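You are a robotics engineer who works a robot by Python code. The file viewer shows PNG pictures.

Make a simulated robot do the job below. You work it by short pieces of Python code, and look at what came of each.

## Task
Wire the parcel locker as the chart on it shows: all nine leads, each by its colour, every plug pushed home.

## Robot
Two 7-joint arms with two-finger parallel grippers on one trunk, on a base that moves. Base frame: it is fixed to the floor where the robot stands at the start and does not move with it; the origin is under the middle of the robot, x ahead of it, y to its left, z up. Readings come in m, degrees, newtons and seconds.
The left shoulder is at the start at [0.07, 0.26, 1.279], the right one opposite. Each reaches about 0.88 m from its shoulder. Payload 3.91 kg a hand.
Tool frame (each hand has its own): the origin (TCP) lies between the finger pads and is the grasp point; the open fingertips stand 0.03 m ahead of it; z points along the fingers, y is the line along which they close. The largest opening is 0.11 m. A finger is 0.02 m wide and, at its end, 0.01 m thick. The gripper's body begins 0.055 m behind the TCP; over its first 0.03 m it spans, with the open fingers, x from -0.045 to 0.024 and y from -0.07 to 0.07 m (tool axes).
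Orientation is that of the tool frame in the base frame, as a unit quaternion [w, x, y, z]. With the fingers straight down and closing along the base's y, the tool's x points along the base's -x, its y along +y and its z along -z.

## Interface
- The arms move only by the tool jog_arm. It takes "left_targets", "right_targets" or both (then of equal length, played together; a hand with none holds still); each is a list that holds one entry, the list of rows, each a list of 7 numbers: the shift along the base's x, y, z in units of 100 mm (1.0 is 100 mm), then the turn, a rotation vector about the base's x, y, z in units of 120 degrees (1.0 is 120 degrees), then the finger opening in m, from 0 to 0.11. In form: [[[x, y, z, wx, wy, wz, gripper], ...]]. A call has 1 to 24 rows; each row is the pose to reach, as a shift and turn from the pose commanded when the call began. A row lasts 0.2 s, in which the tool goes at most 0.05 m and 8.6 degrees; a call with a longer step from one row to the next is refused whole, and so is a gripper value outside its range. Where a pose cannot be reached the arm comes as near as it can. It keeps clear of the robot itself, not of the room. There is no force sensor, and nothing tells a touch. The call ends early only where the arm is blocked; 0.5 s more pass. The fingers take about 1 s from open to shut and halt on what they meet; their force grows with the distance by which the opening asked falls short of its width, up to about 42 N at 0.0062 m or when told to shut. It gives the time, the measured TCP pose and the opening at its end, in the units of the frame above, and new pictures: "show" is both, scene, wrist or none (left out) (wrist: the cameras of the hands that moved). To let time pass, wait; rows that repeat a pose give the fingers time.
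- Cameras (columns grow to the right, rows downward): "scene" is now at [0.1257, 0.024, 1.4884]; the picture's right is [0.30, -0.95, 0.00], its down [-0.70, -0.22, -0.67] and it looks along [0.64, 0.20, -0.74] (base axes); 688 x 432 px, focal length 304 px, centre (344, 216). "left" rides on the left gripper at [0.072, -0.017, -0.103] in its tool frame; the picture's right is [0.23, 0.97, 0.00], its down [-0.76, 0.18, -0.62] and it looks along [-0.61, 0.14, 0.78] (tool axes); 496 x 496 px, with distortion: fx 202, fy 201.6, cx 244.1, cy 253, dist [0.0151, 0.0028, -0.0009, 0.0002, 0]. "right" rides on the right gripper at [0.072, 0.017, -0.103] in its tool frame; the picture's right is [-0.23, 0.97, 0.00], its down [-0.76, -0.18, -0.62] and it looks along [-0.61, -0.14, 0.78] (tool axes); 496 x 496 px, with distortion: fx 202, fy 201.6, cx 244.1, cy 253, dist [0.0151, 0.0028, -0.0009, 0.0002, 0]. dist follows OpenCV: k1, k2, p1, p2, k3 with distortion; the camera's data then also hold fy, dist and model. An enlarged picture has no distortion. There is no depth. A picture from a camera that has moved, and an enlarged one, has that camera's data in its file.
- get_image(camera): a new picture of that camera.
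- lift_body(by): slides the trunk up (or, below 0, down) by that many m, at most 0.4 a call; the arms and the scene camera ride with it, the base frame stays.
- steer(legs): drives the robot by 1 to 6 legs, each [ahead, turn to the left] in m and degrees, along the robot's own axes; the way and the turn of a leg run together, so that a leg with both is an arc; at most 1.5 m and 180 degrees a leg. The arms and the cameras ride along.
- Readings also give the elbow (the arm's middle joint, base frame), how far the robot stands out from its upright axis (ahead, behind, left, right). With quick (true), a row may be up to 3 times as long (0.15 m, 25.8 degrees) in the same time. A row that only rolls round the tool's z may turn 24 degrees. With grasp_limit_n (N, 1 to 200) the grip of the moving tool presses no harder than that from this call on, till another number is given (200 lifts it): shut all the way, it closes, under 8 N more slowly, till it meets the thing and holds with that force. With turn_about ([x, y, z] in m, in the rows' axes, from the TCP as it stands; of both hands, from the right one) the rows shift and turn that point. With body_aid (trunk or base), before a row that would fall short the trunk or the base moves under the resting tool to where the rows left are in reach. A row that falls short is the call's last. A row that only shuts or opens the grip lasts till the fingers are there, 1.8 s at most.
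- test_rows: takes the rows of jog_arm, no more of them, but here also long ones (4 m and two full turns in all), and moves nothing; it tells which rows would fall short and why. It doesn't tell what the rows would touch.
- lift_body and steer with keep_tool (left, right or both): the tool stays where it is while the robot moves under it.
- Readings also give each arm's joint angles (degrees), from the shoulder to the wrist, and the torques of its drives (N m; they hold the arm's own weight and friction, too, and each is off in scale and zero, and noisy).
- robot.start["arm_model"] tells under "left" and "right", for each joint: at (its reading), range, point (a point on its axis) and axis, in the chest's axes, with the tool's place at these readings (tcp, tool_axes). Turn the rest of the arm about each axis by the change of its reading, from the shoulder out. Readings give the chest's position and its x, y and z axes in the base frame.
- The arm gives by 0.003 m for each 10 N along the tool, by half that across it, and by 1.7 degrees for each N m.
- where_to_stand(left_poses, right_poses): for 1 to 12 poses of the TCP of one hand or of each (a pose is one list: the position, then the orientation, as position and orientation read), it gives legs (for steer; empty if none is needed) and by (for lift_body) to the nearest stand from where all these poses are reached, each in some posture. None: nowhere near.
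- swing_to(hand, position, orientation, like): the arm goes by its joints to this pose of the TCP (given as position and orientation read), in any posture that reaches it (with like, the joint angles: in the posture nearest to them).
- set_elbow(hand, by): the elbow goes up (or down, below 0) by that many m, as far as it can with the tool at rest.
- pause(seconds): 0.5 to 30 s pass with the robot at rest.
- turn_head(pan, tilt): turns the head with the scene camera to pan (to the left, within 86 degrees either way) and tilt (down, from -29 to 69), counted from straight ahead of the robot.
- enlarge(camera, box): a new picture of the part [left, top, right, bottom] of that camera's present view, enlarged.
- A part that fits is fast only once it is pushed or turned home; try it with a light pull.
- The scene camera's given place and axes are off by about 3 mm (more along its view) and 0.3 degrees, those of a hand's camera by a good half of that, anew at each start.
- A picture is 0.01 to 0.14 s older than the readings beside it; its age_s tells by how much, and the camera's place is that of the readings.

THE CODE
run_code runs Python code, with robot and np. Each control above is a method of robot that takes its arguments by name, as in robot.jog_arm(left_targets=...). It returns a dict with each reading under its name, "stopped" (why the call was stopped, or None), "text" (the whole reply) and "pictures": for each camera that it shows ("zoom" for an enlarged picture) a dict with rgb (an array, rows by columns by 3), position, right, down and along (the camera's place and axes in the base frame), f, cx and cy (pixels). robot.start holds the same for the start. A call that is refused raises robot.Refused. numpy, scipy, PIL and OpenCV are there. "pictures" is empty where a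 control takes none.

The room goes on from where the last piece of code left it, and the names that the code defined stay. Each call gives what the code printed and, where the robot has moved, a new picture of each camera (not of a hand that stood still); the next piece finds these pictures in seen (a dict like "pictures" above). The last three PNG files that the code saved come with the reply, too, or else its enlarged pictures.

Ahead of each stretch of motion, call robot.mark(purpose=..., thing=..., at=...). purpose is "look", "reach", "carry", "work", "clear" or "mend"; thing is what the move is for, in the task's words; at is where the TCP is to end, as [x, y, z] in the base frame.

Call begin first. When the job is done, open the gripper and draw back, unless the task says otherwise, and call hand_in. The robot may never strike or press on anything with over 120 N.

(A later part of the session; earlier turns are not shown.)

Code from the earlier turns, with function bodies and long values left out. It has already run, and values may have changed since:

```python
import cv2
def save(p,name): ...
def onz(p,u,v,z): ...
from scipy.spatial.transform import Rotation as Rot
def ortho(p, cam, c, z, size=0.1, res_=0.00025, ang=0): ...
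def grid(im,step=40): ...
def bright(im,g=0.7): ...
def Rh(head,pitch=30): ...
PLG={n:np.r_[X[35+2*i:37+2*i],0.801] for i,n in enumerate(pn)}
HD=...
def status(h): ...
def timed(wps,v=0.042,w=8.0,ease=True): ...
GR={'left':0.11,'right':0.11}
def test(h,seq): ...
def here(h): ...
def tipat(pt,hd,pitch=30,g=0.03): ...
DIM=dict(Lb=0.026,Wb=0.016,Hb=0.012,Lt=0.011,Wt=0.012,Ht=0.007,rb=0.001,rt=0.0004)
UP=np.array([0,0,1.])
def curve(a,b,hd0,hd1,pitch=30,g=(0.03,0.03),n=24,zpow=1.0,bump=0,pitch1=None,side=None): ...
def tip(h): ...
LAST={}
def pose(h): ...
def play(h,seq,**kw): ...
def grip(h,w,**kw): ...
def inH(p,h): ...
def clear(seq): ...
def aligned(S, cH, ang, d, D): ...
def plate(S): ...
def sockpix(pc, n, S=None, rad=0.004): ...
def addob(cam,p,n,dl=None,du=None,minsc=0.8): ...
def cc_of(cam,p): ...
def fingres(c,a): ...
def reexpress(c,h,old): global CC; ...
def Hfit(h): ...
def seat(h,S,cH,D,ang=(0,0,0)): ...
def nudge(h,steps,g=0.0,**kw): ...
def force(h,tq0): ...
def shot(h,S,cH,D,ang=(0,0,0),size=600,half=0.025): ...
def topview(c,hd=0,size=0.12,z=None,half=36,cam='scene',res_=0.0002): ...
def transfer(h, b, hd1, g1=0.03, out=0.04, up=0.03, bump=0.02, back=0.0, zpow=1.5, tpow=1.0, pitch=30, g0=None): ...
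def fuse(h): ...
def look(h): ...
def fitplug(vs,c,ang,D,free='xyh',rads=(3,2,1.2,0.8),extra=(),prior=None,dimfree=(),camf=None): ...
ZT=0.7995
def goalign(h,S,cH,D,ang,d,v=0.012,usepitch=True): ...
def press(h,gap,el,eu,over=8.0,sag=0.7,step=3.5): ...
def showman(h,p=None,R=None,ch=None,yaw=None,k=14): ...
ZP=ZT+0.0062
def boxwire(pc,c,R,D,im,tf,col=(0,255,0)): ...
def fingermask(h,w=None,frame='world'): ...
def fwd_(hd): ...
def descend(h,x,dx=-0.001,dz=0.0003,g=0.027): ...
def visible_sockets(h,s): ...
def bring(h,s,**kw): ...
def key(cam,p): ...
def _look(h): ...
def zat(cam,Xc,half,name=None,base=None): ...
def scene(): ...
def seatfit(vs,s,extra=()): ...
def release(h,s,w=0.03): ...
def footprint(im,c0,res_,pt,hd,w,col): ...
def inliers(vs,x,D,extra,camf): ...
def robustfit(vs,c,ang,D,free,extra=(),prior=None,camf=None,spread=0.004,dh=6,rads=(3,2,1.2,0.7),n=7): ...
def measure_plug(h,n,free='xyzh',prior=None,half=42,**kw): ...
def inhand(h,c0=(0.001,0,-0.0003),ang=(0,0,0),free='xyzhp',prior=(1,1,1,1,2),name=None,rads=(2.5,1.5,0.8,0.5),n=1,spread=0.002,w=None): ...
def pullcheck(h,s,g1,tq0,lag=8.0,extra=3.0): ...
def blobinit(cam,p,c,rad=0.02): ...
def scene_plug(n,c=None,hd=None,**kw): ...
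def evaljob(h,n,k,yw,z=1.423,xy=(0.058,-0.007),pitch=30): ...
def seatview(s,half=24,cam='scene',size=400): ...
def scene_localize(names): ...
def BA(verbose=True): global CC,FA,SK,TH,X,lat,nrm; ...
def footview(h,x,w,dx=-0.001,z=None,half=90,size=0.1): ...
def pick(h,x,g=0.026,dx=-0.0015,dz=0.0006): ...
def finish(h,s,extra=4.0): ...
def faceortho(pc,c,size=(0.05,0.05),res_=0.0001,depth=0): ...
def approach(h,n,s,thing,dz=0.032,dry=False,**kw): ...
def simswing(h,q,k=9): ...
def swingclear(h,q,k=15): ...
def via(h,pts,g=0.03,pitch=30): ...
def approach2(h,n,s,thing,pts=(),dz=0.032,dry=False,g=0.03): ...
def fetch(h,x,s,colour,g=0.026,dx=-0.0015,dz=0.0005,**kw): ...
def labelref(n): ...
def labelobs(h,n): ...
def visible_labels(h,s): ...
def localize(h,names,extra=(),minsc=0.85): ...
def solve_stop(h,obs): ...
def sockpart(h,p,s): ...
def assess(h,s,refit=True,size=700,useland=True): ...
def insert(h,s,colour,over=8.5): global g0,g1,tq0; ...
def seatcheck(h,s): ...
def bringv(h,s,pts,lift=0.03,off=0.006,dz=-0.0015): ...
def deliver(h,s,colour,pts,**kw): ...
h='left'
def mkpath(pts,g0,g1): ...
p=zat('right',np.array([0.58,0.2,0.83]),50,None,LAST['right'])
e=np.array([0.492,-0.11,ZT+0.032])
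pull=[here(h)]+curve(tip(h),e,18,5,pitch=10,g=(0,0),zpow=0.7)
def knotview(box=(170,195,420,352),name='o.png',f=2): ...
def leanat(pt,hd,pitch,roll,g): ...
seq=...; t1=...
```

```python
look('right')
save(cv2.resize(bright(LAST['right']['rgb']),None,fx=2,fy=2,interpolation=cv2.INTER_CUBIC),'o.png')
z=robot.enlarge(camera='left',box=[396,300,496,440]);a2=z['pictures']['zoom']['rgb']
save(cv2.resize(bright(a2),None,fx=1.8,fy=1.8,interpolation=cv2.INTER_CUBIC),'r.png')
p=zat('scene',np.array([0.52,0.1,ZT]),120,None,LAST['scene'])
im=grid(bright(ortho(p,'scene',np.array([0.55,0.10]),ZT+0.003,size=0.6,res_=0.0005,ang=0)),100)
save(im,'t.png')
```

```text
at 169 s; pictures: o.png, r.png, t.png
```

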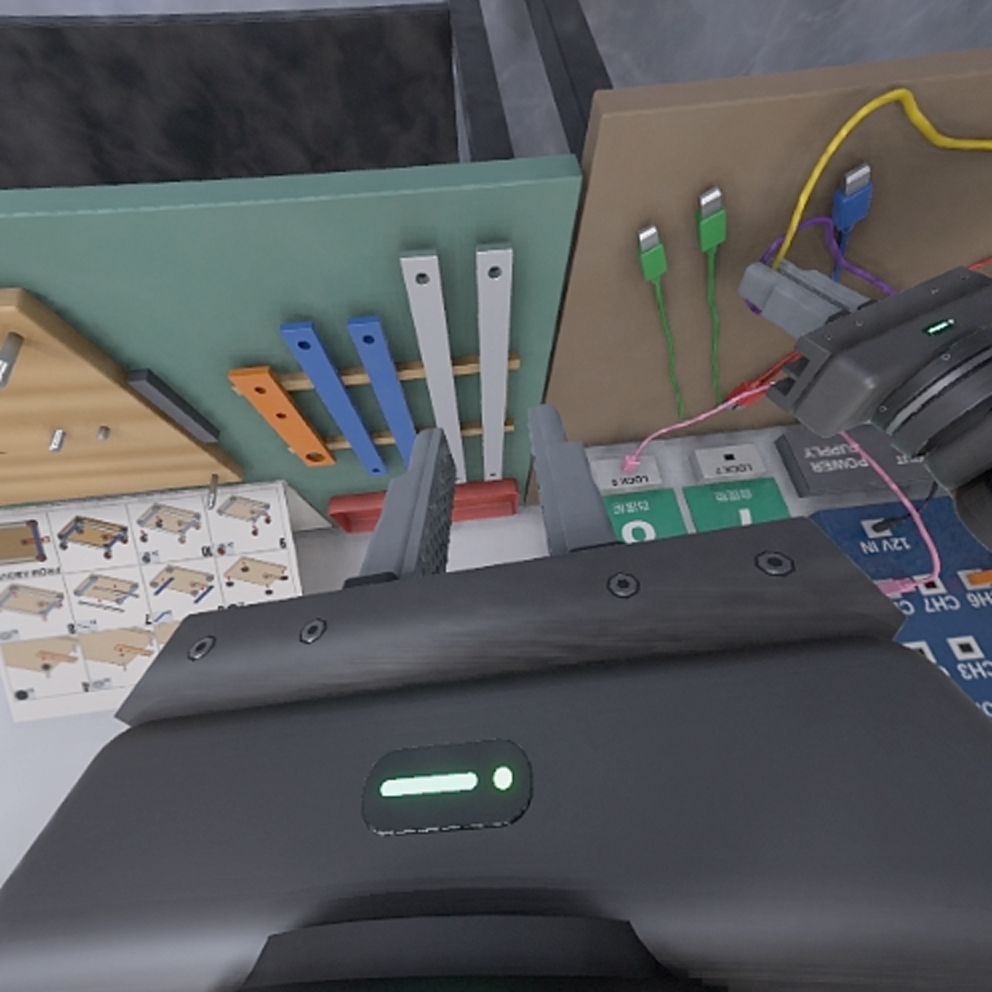

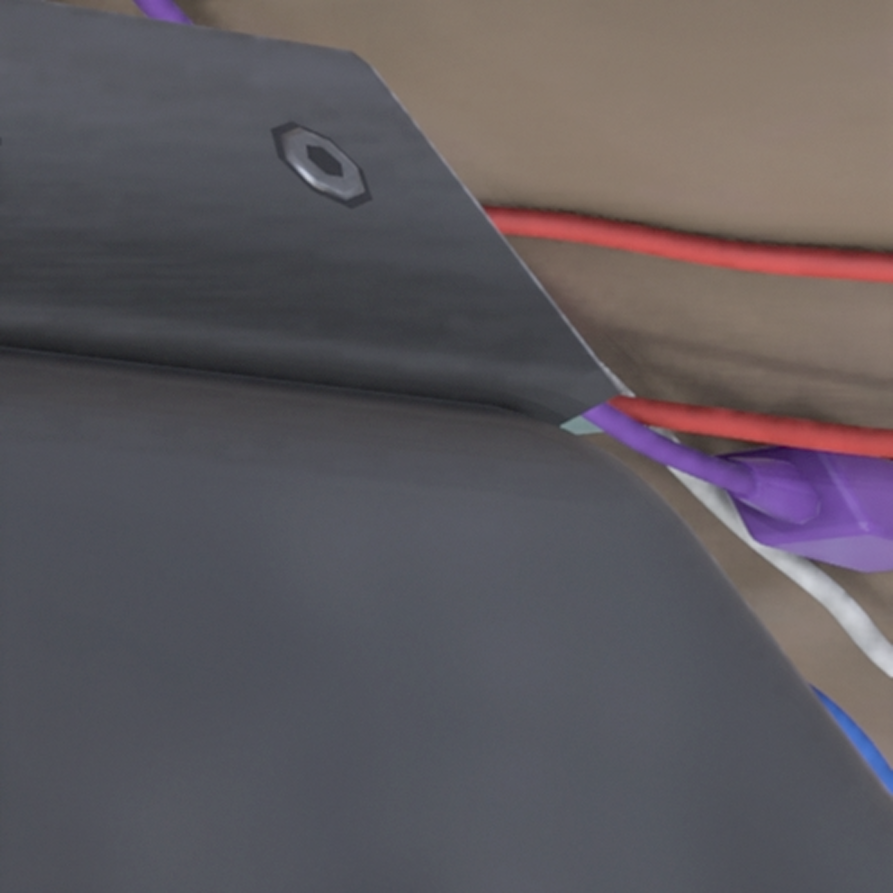

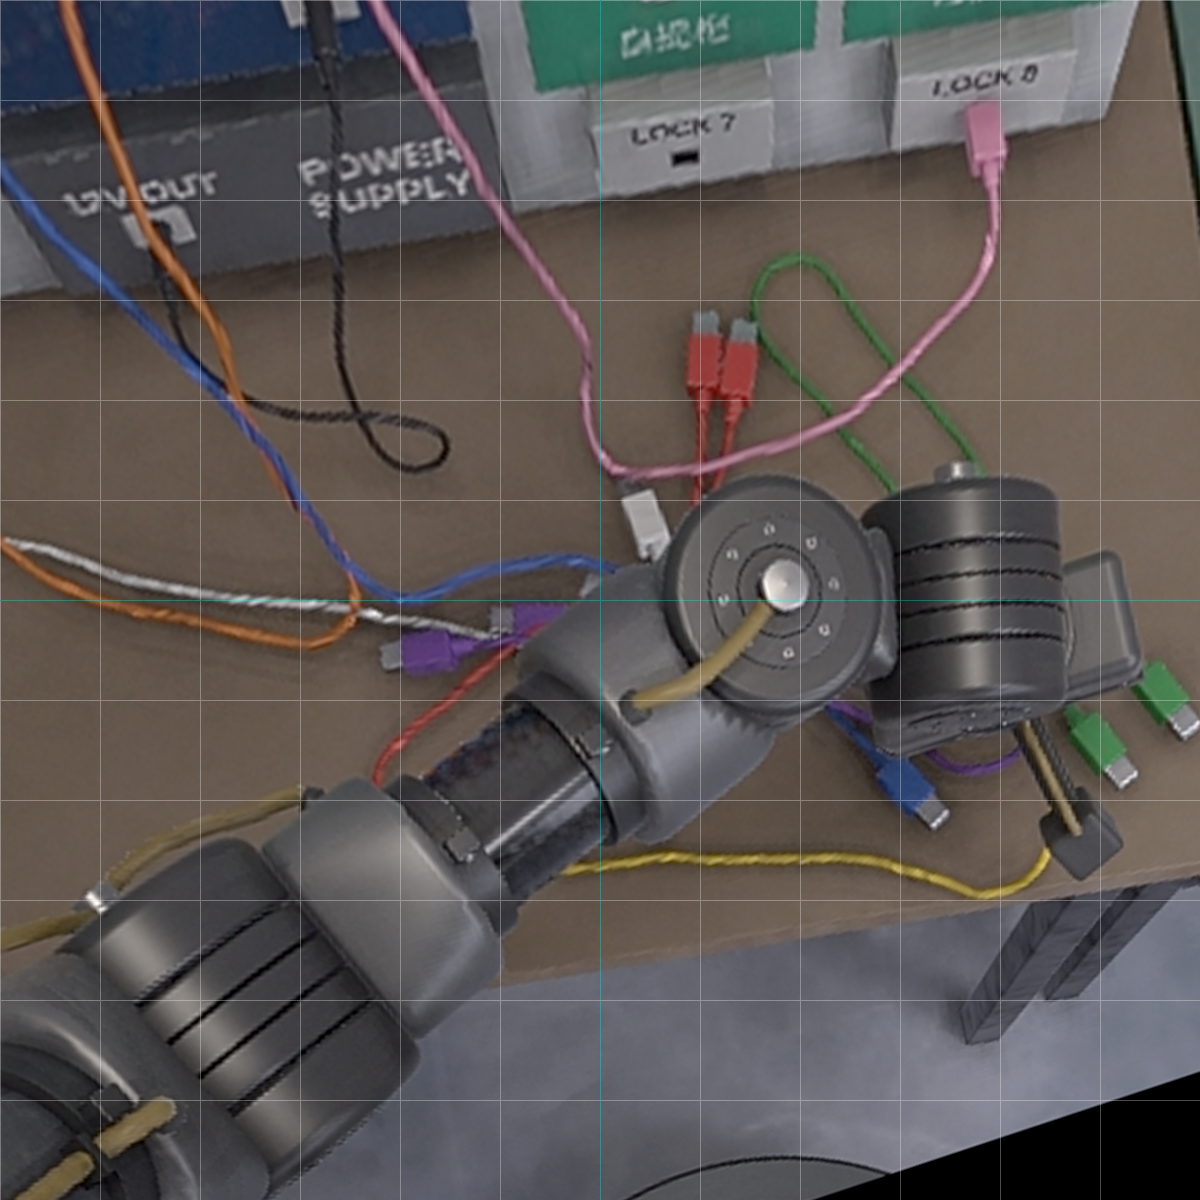

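```python
e=np.array([0.464,0.035,ZT+0.005])
w=[here(h),leanat((0.480,-0.04,ZT+0.030),18,10,-7,0.0),leanat((0.468,0.015,ZT+0.018),27,10,0,0.0),tipat(e,30,10,0.0)]
seq=timed(w,v=0.03);t1=test(h,seq);print(len(seq),t1)
if 'every row' in t1:
    robot.mark(purpose="mend",thing="lay the yellow and purple leads down clear of the blue lead",at=seq[-1][0].tolist())
    play(h,seq);status(h);scene();knotview((230,215,430,345))
```

```text
7 every row is in reach
  err mm fwd/left/up: cam [-1.1  0.1 -0.2] reading [-0.9 -0.3  0.6] rot [ 0.19  0.04 -0.1 ] w 0.0033
left tcp [0.4585 0.0319 0.8339] tip [0.463  0.0346 0.8043] head/pitch/roll [29.9   9.96  0.19] w 0.0033 q [18.0, -1.9, -50.3, 75.3, -35.3, -84.6, 108.0] chest [ 0.0605 -0.0058  1.4218] 6.67 t 170.8
at 171 s; pictures: scene, left, o.png
```

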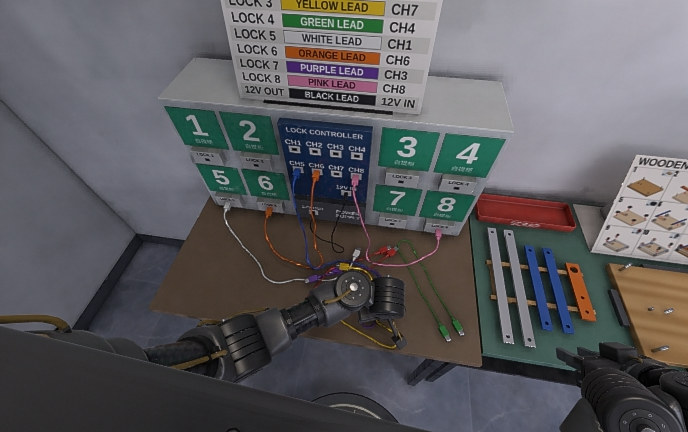

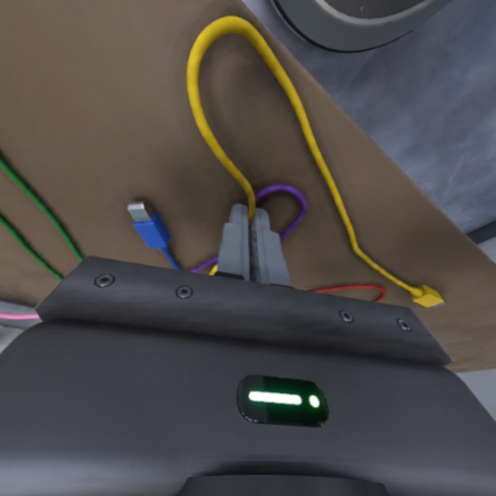

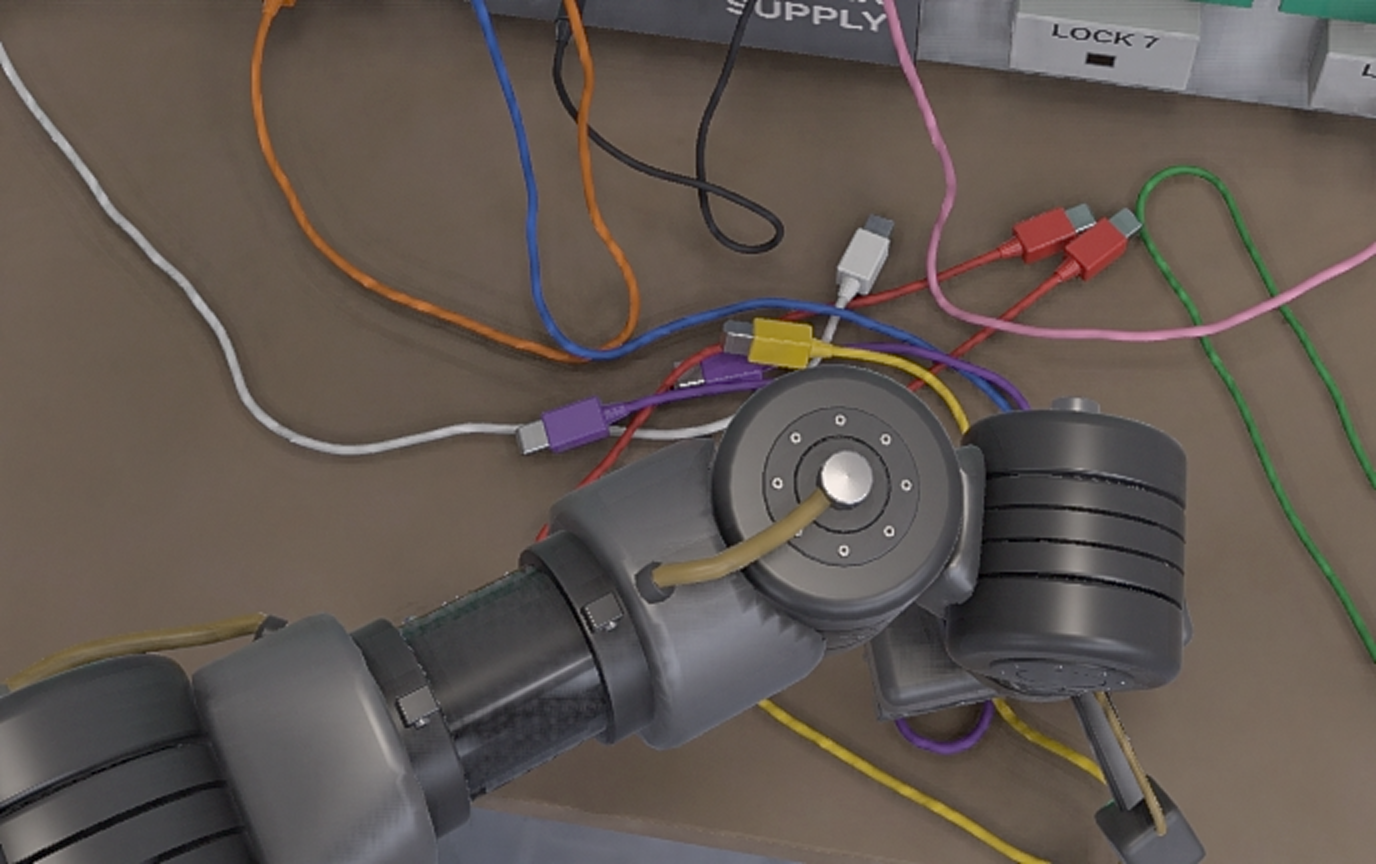

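```python
look('right')
p=zat('right',np.array([0.52,0.05,0.80]),70,None,LAST['right'])
save(cv2.resize(bright(p['rgb']),(1000,1000),interpolation=cv2.INTER_CUBIC),'r.png')
p=zat('scene',np.array([0.52,0.1,ZT]),90,None,LAST['scene'])
im=grid(bright(ortho(p,'scene',np.array([0.52,0.10]),ZT+0.003,size=0.44,res_=0.0004,ang=0)),125)
im2=grid(bright(ortho(LAST['left'],'left',np.array([0.52,0.10]),ZT+0.003,size=0.44,res_=0.0004,ang=0)),125)
save(np.hstack([im,im2]),'t.png')
knotview((300,235,400,300),'o.png')
```

```text
at 171 s; pictures: r.png, o.png
```

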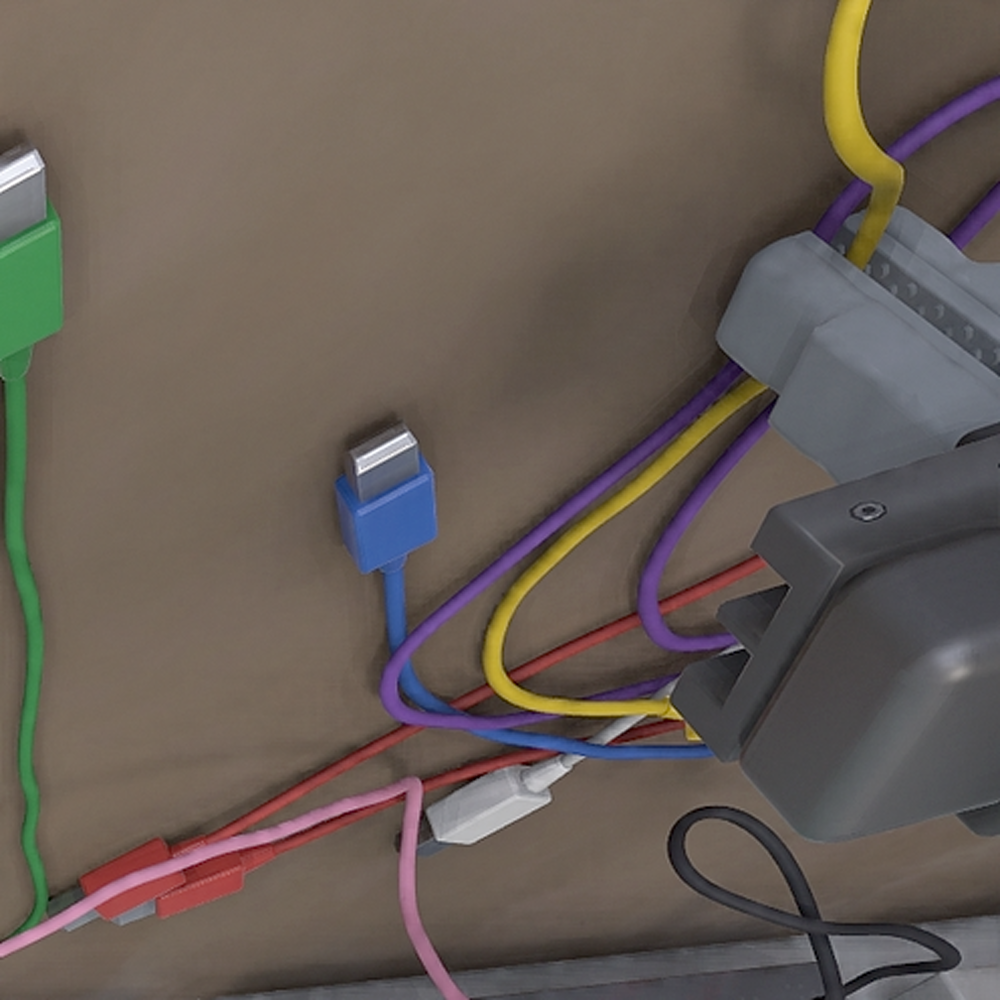

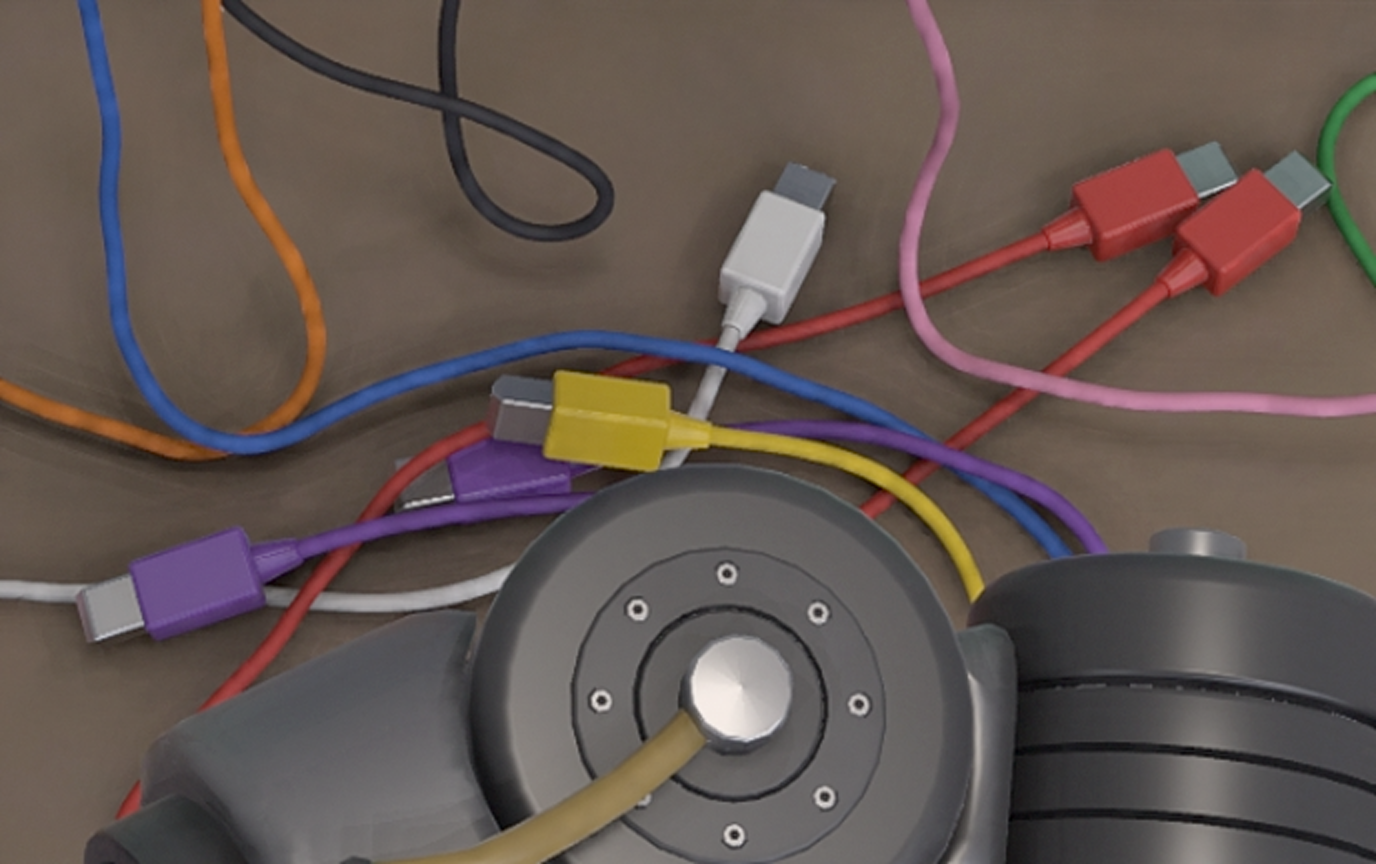

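```python
c=onz(cc_of('left',LAST['left']),151,230,ZP);print(c)
pl=zat('left',c,40,None,LAST['left']);pr=zat('right',c,24,None,LAST['right'])
x,im,q=robustfit([('left',pl),('right',pr)],np.r_[c[:2],ZP],[-125,0,0],DIM,'xyh',n=7,spread=0.003,dh=12);print(x,q);save(im,'o.png')
```

```text
[ 0.5225 -0.0123  0.8057]
[   0.5233   -0.0103    0.8057 -130.247     0.        0.    ] (np.float64(49.0), 1.22, 91, array([0.05, 0.06, 0.11]))
at 171 s; pictures: o.png
```

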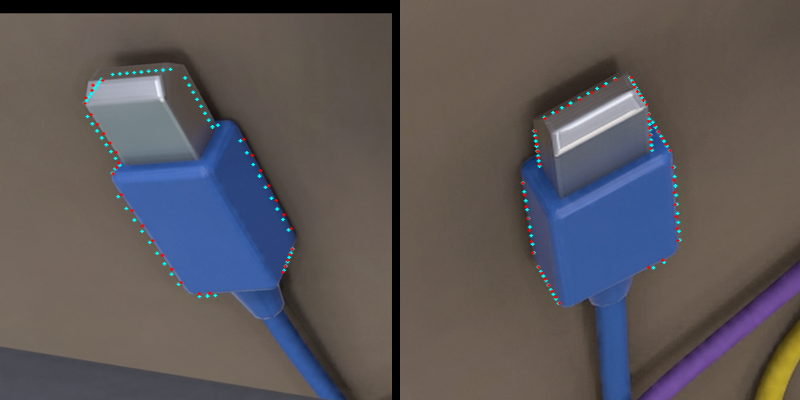

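```python
PLG['bl2']=x[:3].copy();HD['bl2']=x[3];n='bl2';s='L2'
print(evaljob('left','bl2','L2',6.67)[0])
a=tip(h);pre=PLG[n]+UP*0.032
GR[h]=0.012
w=mkpath([(a+UP*0.03,27,10),(np.array((0.475,0.025,0.862)),-15,18),(np.array((0.505,0.0,0.862)),-80,28),(pre,HD[n],30)],0.012,0.03)
seq=timed(w)
w2=[tipat(PLG[n],HD[n]),tipat(pre,HD[n])]
t1=test(h,timed(w+w2));print(len(seq),clear(seq),t1)
GR[h]=0.0
if 'every row' in t1:
    robot.mark(purpose="clear",thing="yellow and purple leads",at=(pose(h)[0]+UP*0.03).tolist())
    grip(h,0.012)
    robot.mark(purpose="reach",thing="blue lead, second plug",at=tipat(PLG[n],HD[n])[0].tolist())
    play(h,seq);status(h);x,im=measure_plug(h,n);save(np.hstack([cv2.resize(im,(600,600)),footview(h,x,0.024)]),'o.png')
```

```text
5.335588613654581
22 hand clears face 58 mm, table 92 mm every row is in reach
  w 0.0122 t 171.9
  err mm fwd/left/up: cam [-1.6  2.1  1. ] reading [-0.5  1.6  1.2] rot [ 0.09 -0.09 -0.01] w 0.0304
left tcp [0.5357 0.0009 0.8647] tip [ 0.526  -0.0106  0.8388] head/pitch/roll [-130.26   30.09    0.09] w 0.0304 q [60.1, -18.0, -124.5, 19.6, -52.7, 40.6, 3.7] chest [ 0.0608 -0.0057  1.4223] 6.67 t 177.1
   bl2 at [ 0.5241 -0.0138  0.8039] shift mm [ 0.7 -3.4 -1.8] ang [-132.4    0.     0. ] (np.float64(40.1), 0.37, 54, array([0.4 , 0.66, 0.56, 0.34]))
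at 177 s; pictures: scene, left, o.png
```

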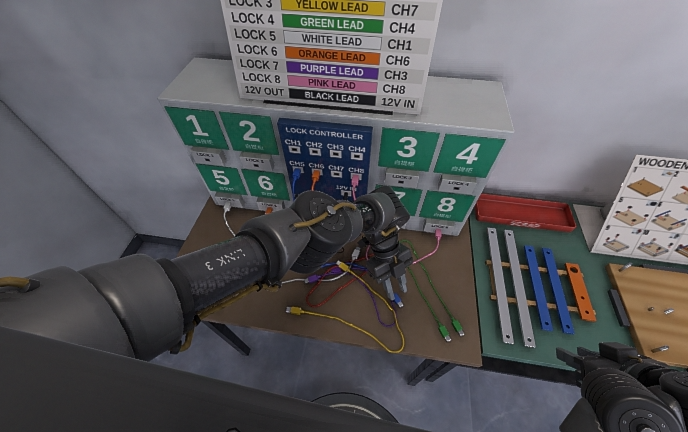

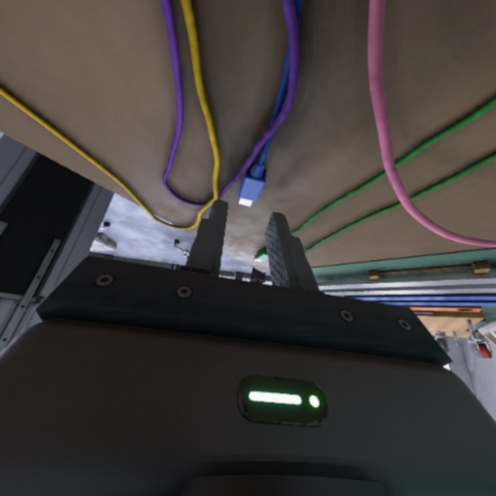

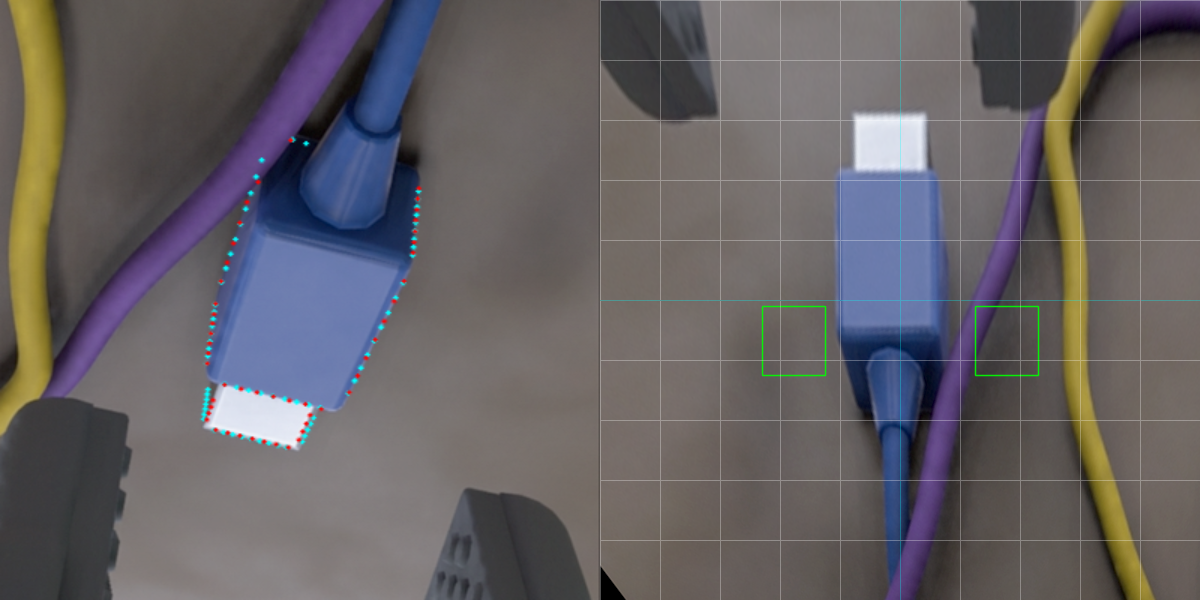

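```python
scene();knotview((280,240,420,355),'o.png',2.4)
look('right')
p=zat('right',np.array([0.54,0.05,0.80]),60,None,LAST['right'])
save(cv2.resize(bright(p['rgb']),(1000,1000),interpolation=cv2.INTER_CUBIC),'r.png')
p=zat('scene',np.array([0.50,0.12,ZT]),90,None,LAST['scene'])
im=grid(bright(ortho(p,'scene',np.array([0.50,0.12]),ZT+0.003,size=0.48,res_=0.0004,ang=0)),125)
save(im,'t.png')
```

```text
at 177 s; pictures: o.png, r.png, t.png
```

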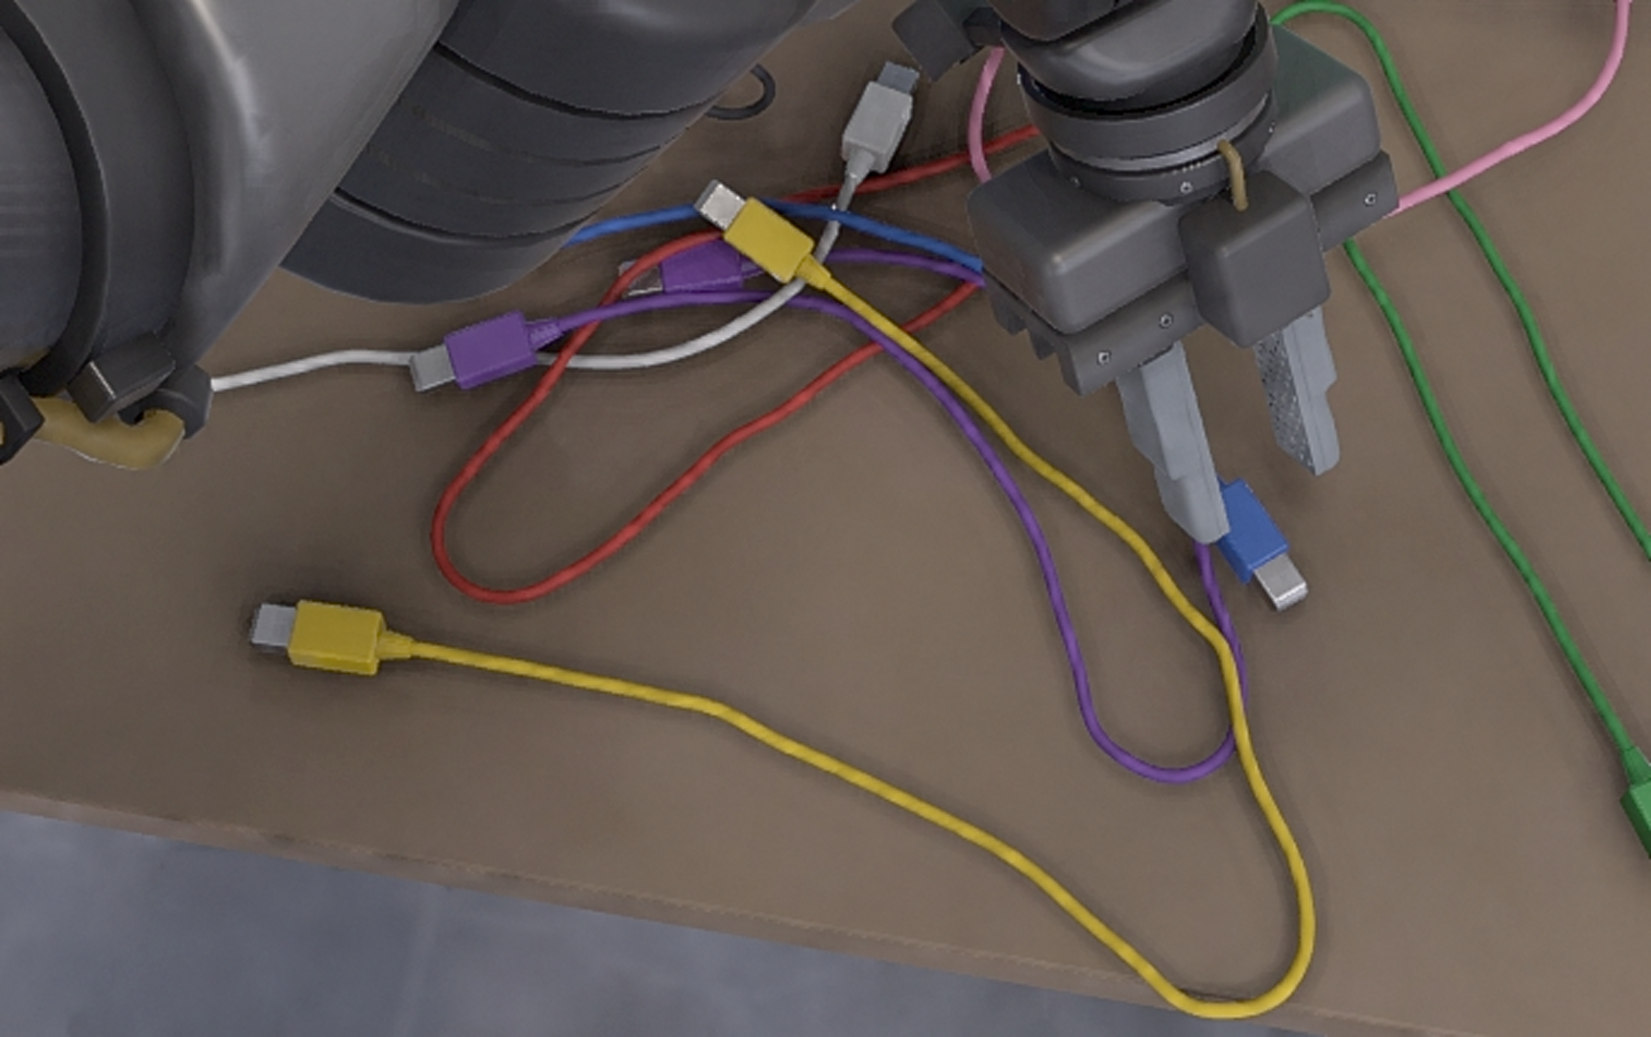

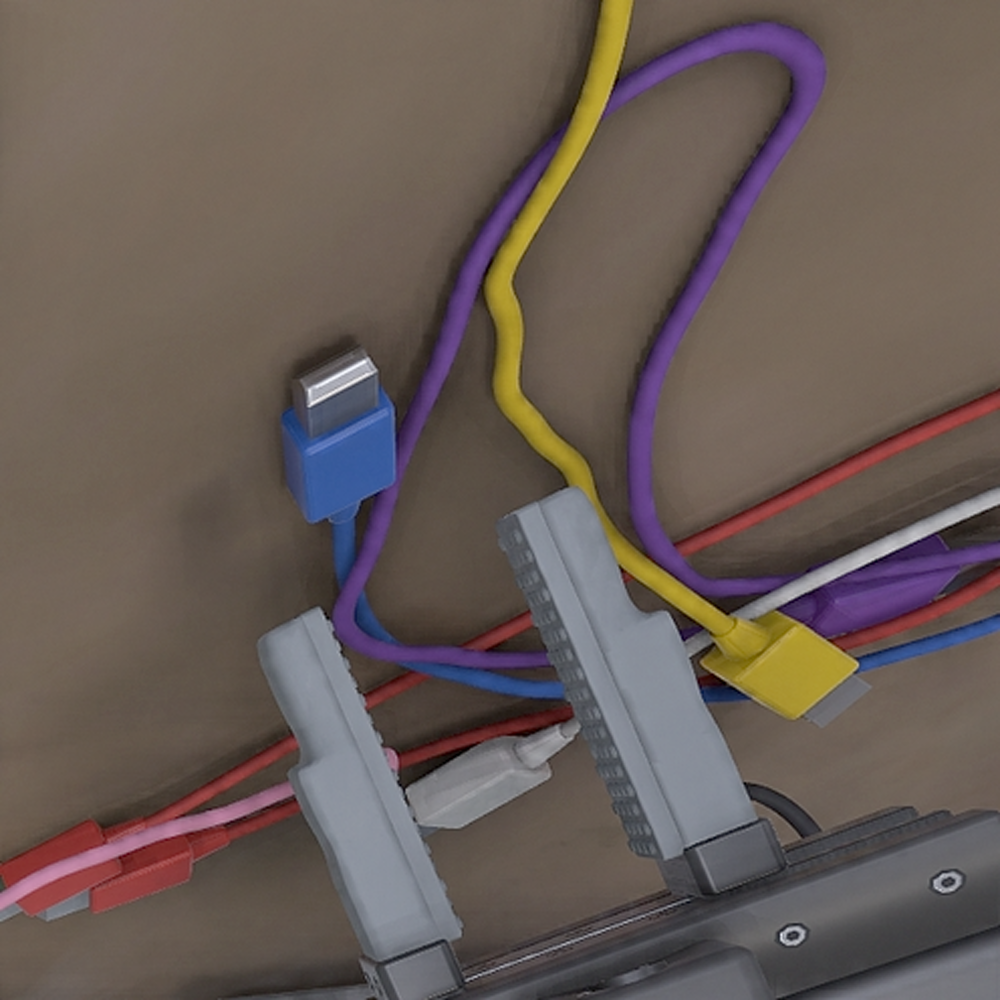

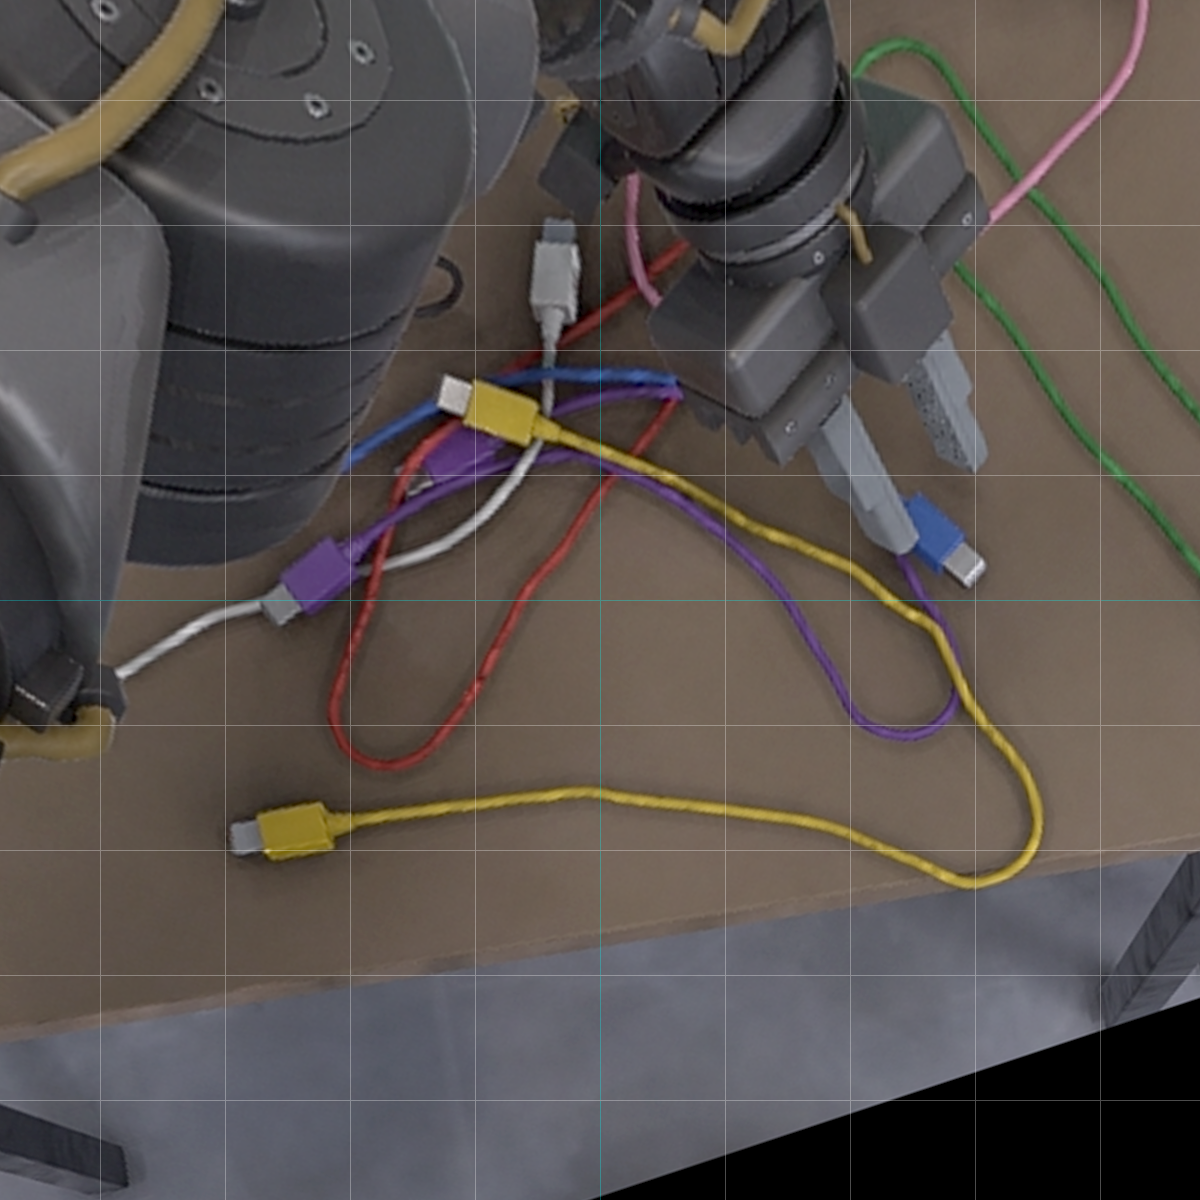

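```python
hd=x[3];f_=fwd_(hd);l_=np.cross(UP,f_);c=np.r_[x[:2],ZP]
print(c,hd)
w=[here(h),tipat(c+0.027*f_+0.002*l_+UP*0.016,hd,g=0.019),tipat(c+0.031*f_+0.002*l_+UP*0.000,hd,g=0.019)]
seq=timed(w,v=0.018)
t1=test(h,seq+[tipat(c,hd,g=0.03)]);print(len(seq),t1)
if 'every row' in t1:
    play(h,seq);status(h)
    p=zat(h,c+0.015*f_,60,None,LAST[h]);save(cv2.resize(bright(p['rgb']),(900,900)),'o.png')
```

```text
[ 0.5241 -0.0138  0.8057] -132.36517843404306
5 left hand would fall short: row 6 (row 6: the arm would meet the robot's body; short by 0.012 m and 0.0 degrees; the last pose is in reach with the trunk moved by -0.1 m; with body_aid the robot looks for a place from which the rows are in reach)
at 177 s; pictures: scene
```

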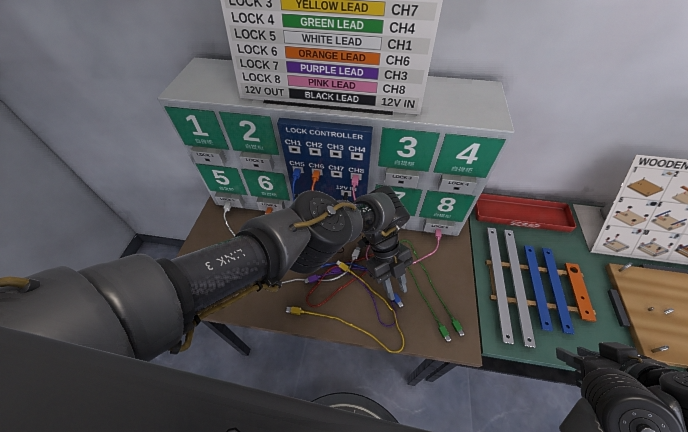

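```python
for hh_ in (-132,-128,-125,-122,-119):
    w=[here(h),tipat(c+0.027*f_+0.002*l_+UP*0.016,hh_,g=0.019),tipat(c+0.031*f_+0.002*l_,hh_,g=0.019),tipat(c+0.012*f_,hh_,g=0.04),tipat(c-0.002*f_,hh_,g=0.03)]
    seq=timed(w,v=0.018);print(hh_,len(seq),test(h,seq)[:150])
showman(h)
```

```text
-132 7 left hand would fall short: row 7 (row 7: the arm would meet the robot's body; short by 0.006 m and 0.0 degrees; the last pose is in reach with the tr
-128 7 every row is in reach
-125 7 every row is in reach
-122 7 every row is in reach
-119 7 every row is in reach
   [  30.  -23.    8.   42.  -22.  -91. -106.] m [0.] elb [0.317 0.142 1.134]
   [ 32. -22.   8.  38. -32. -89. -97.] m [1.] elb [0.326 0.151 1.137]
   [ 33. -20.   8.  35. -38. -87. -91.] m [3.] elb [0.334 0.159 1.141]
   [ 35. -19.   6.  32. -44. -84. -85.] m [4.] elb [0.344 0.168 1.147]
   [ 38. -18.   4.  27. -49. -80. -79.] m [5.] elb [0.356 0.177 1.155]
   [ 39. -17.   1.  23. -51. -77. -76.] m [6.] elb [0.365 0.182 1.162]
   [ 42. -16.  -3.  18. -54. -71. -72.] m [7.] elb [0.378 0.187 1.175]
   [ 46. -16.  -7.  12. -55. -65. -70.] m [7.] elb [0.391 0.189 1.19 ]
   [  59.  -20. -125.   13.  -55.   43.    0.] m [3.] elb [0.402 0.139 1.227]
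   [  61.  -17. -124.   22.  -52.   39.    5.] m [6.] elb [0.414 0.162 1.234]
   [  63.  -14. -128.   31.  -44.   39.   14.] m [9.] elb [0.424 0.18  1.242]
   [  65.  -14. -132.   35.  -38.   40.   20.] m [9.] elb [0.429 0.187 1.248]
   [  67.  -13. -139.   39.  -29.   41.   29.] m [8.] elb [0.435 0.192 1.257]
   [  68.  -14. -146.   42.  -19.   42.   38.] m [1.] elb [0.438 0.193 1.264]
at 177 s; pictures: scene
```

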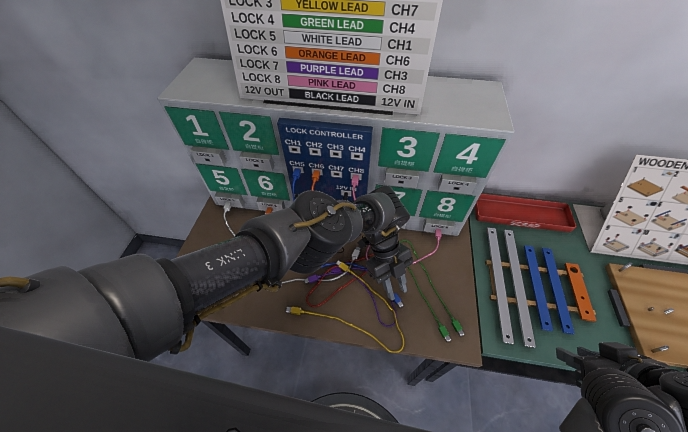

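```python
hh_=-124
w=[here(h),tipat(c+0.030*f_+0.001*l_+UP*0.016,hh_,g=0.019),tipat(c+0.033*f_+0.001*l_,hh_,g=0.019)]
seq=timed(w,v=0.018)
play(h,seq);status(h)
p=zat(h,c+0.015*f_,60,None,LAST[h]);save(cv2.resize(bright(p['rgb']),(900,900)),'o.png')
```

```text
err mm fwd/left/up: cam [-0.1 -1.  -0.6] reading [-0.  -1.5 -0.4] rot [-0.52  0.1  -0.32] w 0.0197
left tcp [ 0.5102 -0.0258  0.8311] tip [ 0.5015 -0.038   0.8051] head/pitch/roll [-124.32   29.9    -0.52] w 0.0197 q [55.6, -18.2, -120.7, 21.1, -48.6, 32.9, 10.2] chest [ 0.0603 -0.0061  1.4206] 6.67 t 178.5
at 178 s; pictures: scene, left, o.png
```

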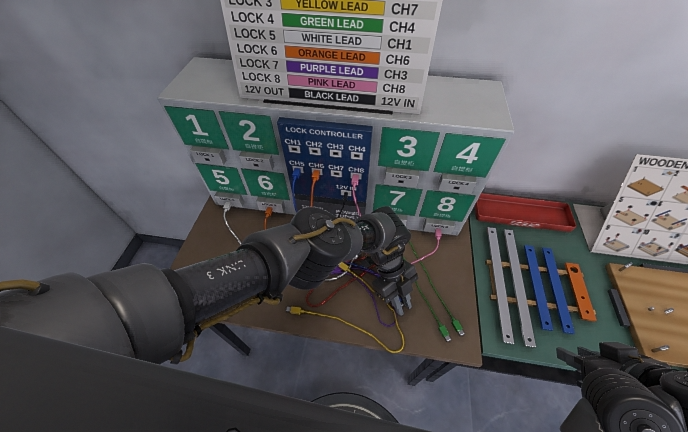

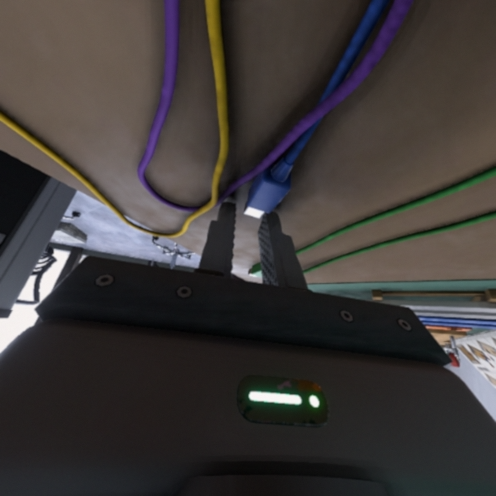

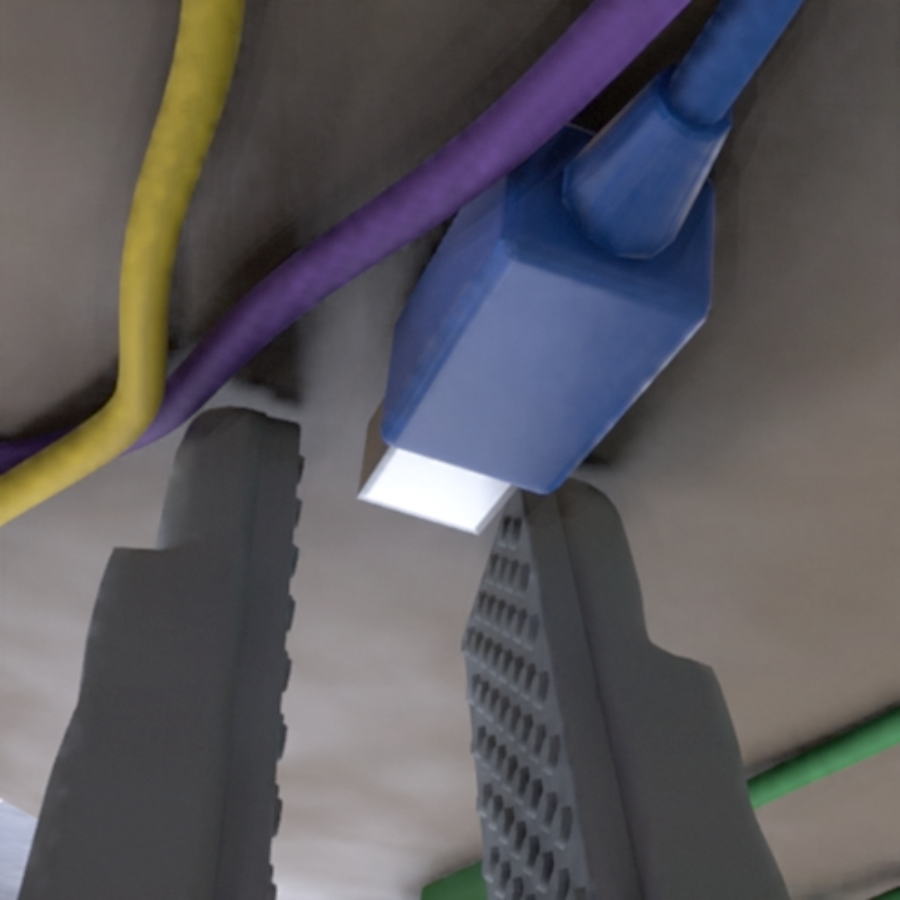

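```python
seq=[tipat(c+0.030*f_,hh_,g=0.034),tipat(c+0.024*f_,hh_,g=0.05),tipat(c+0.014*f_-0.001*l_,hh_,g=0.052),tipat(c+0.004*f_-0.001*l_,hh_,g=0.052),tipat(c-0.001*f_-0.001*l_,hh_,g=0.04)]
print(test(h,seq))
play(h,seq);status(h)
xa,ima=inhand(h,(0.001,0,0),(-8,0,0),n=7,prior=(2,2,1,6,2),w=0.04);
p=zat(h,c,90,None,LAST[h]);save(np.hstack([cv2.resize(bright(p['rgb']),(800,800)),cv2.resize(ima,(800,800))]),'o.png')
```

```text
every row is in reach
  err mm fwd/left/up: cam [-0.   0.4  1.4] reading [0.5 0.5 1.2] rot [0.1  0.12 0.22] w 0.0401
left tcp [ 0.5327 -0.0001  0.8331] tip [ 0.5244 -0.0126  0.8071] head/pitch/roll [-123.78   29.88    0.1 ] w 0.0401 q [56.9, -17.0, -128.0, 19.8, -43.1, 40.2, 14.5] chest [ 0.0583 -0.0065  1.4227] 6.67 t 180.0
  in hand mm [ 3.26  3.62 -1.42] ang [-6.61 -0.48  0.  ] (np.float64(16.0), 0.1, 22, array([0.52, 0.1 , 0.3 , 0.52, 0.68]))
at 180 s; pictures: scene, left, o.png
```

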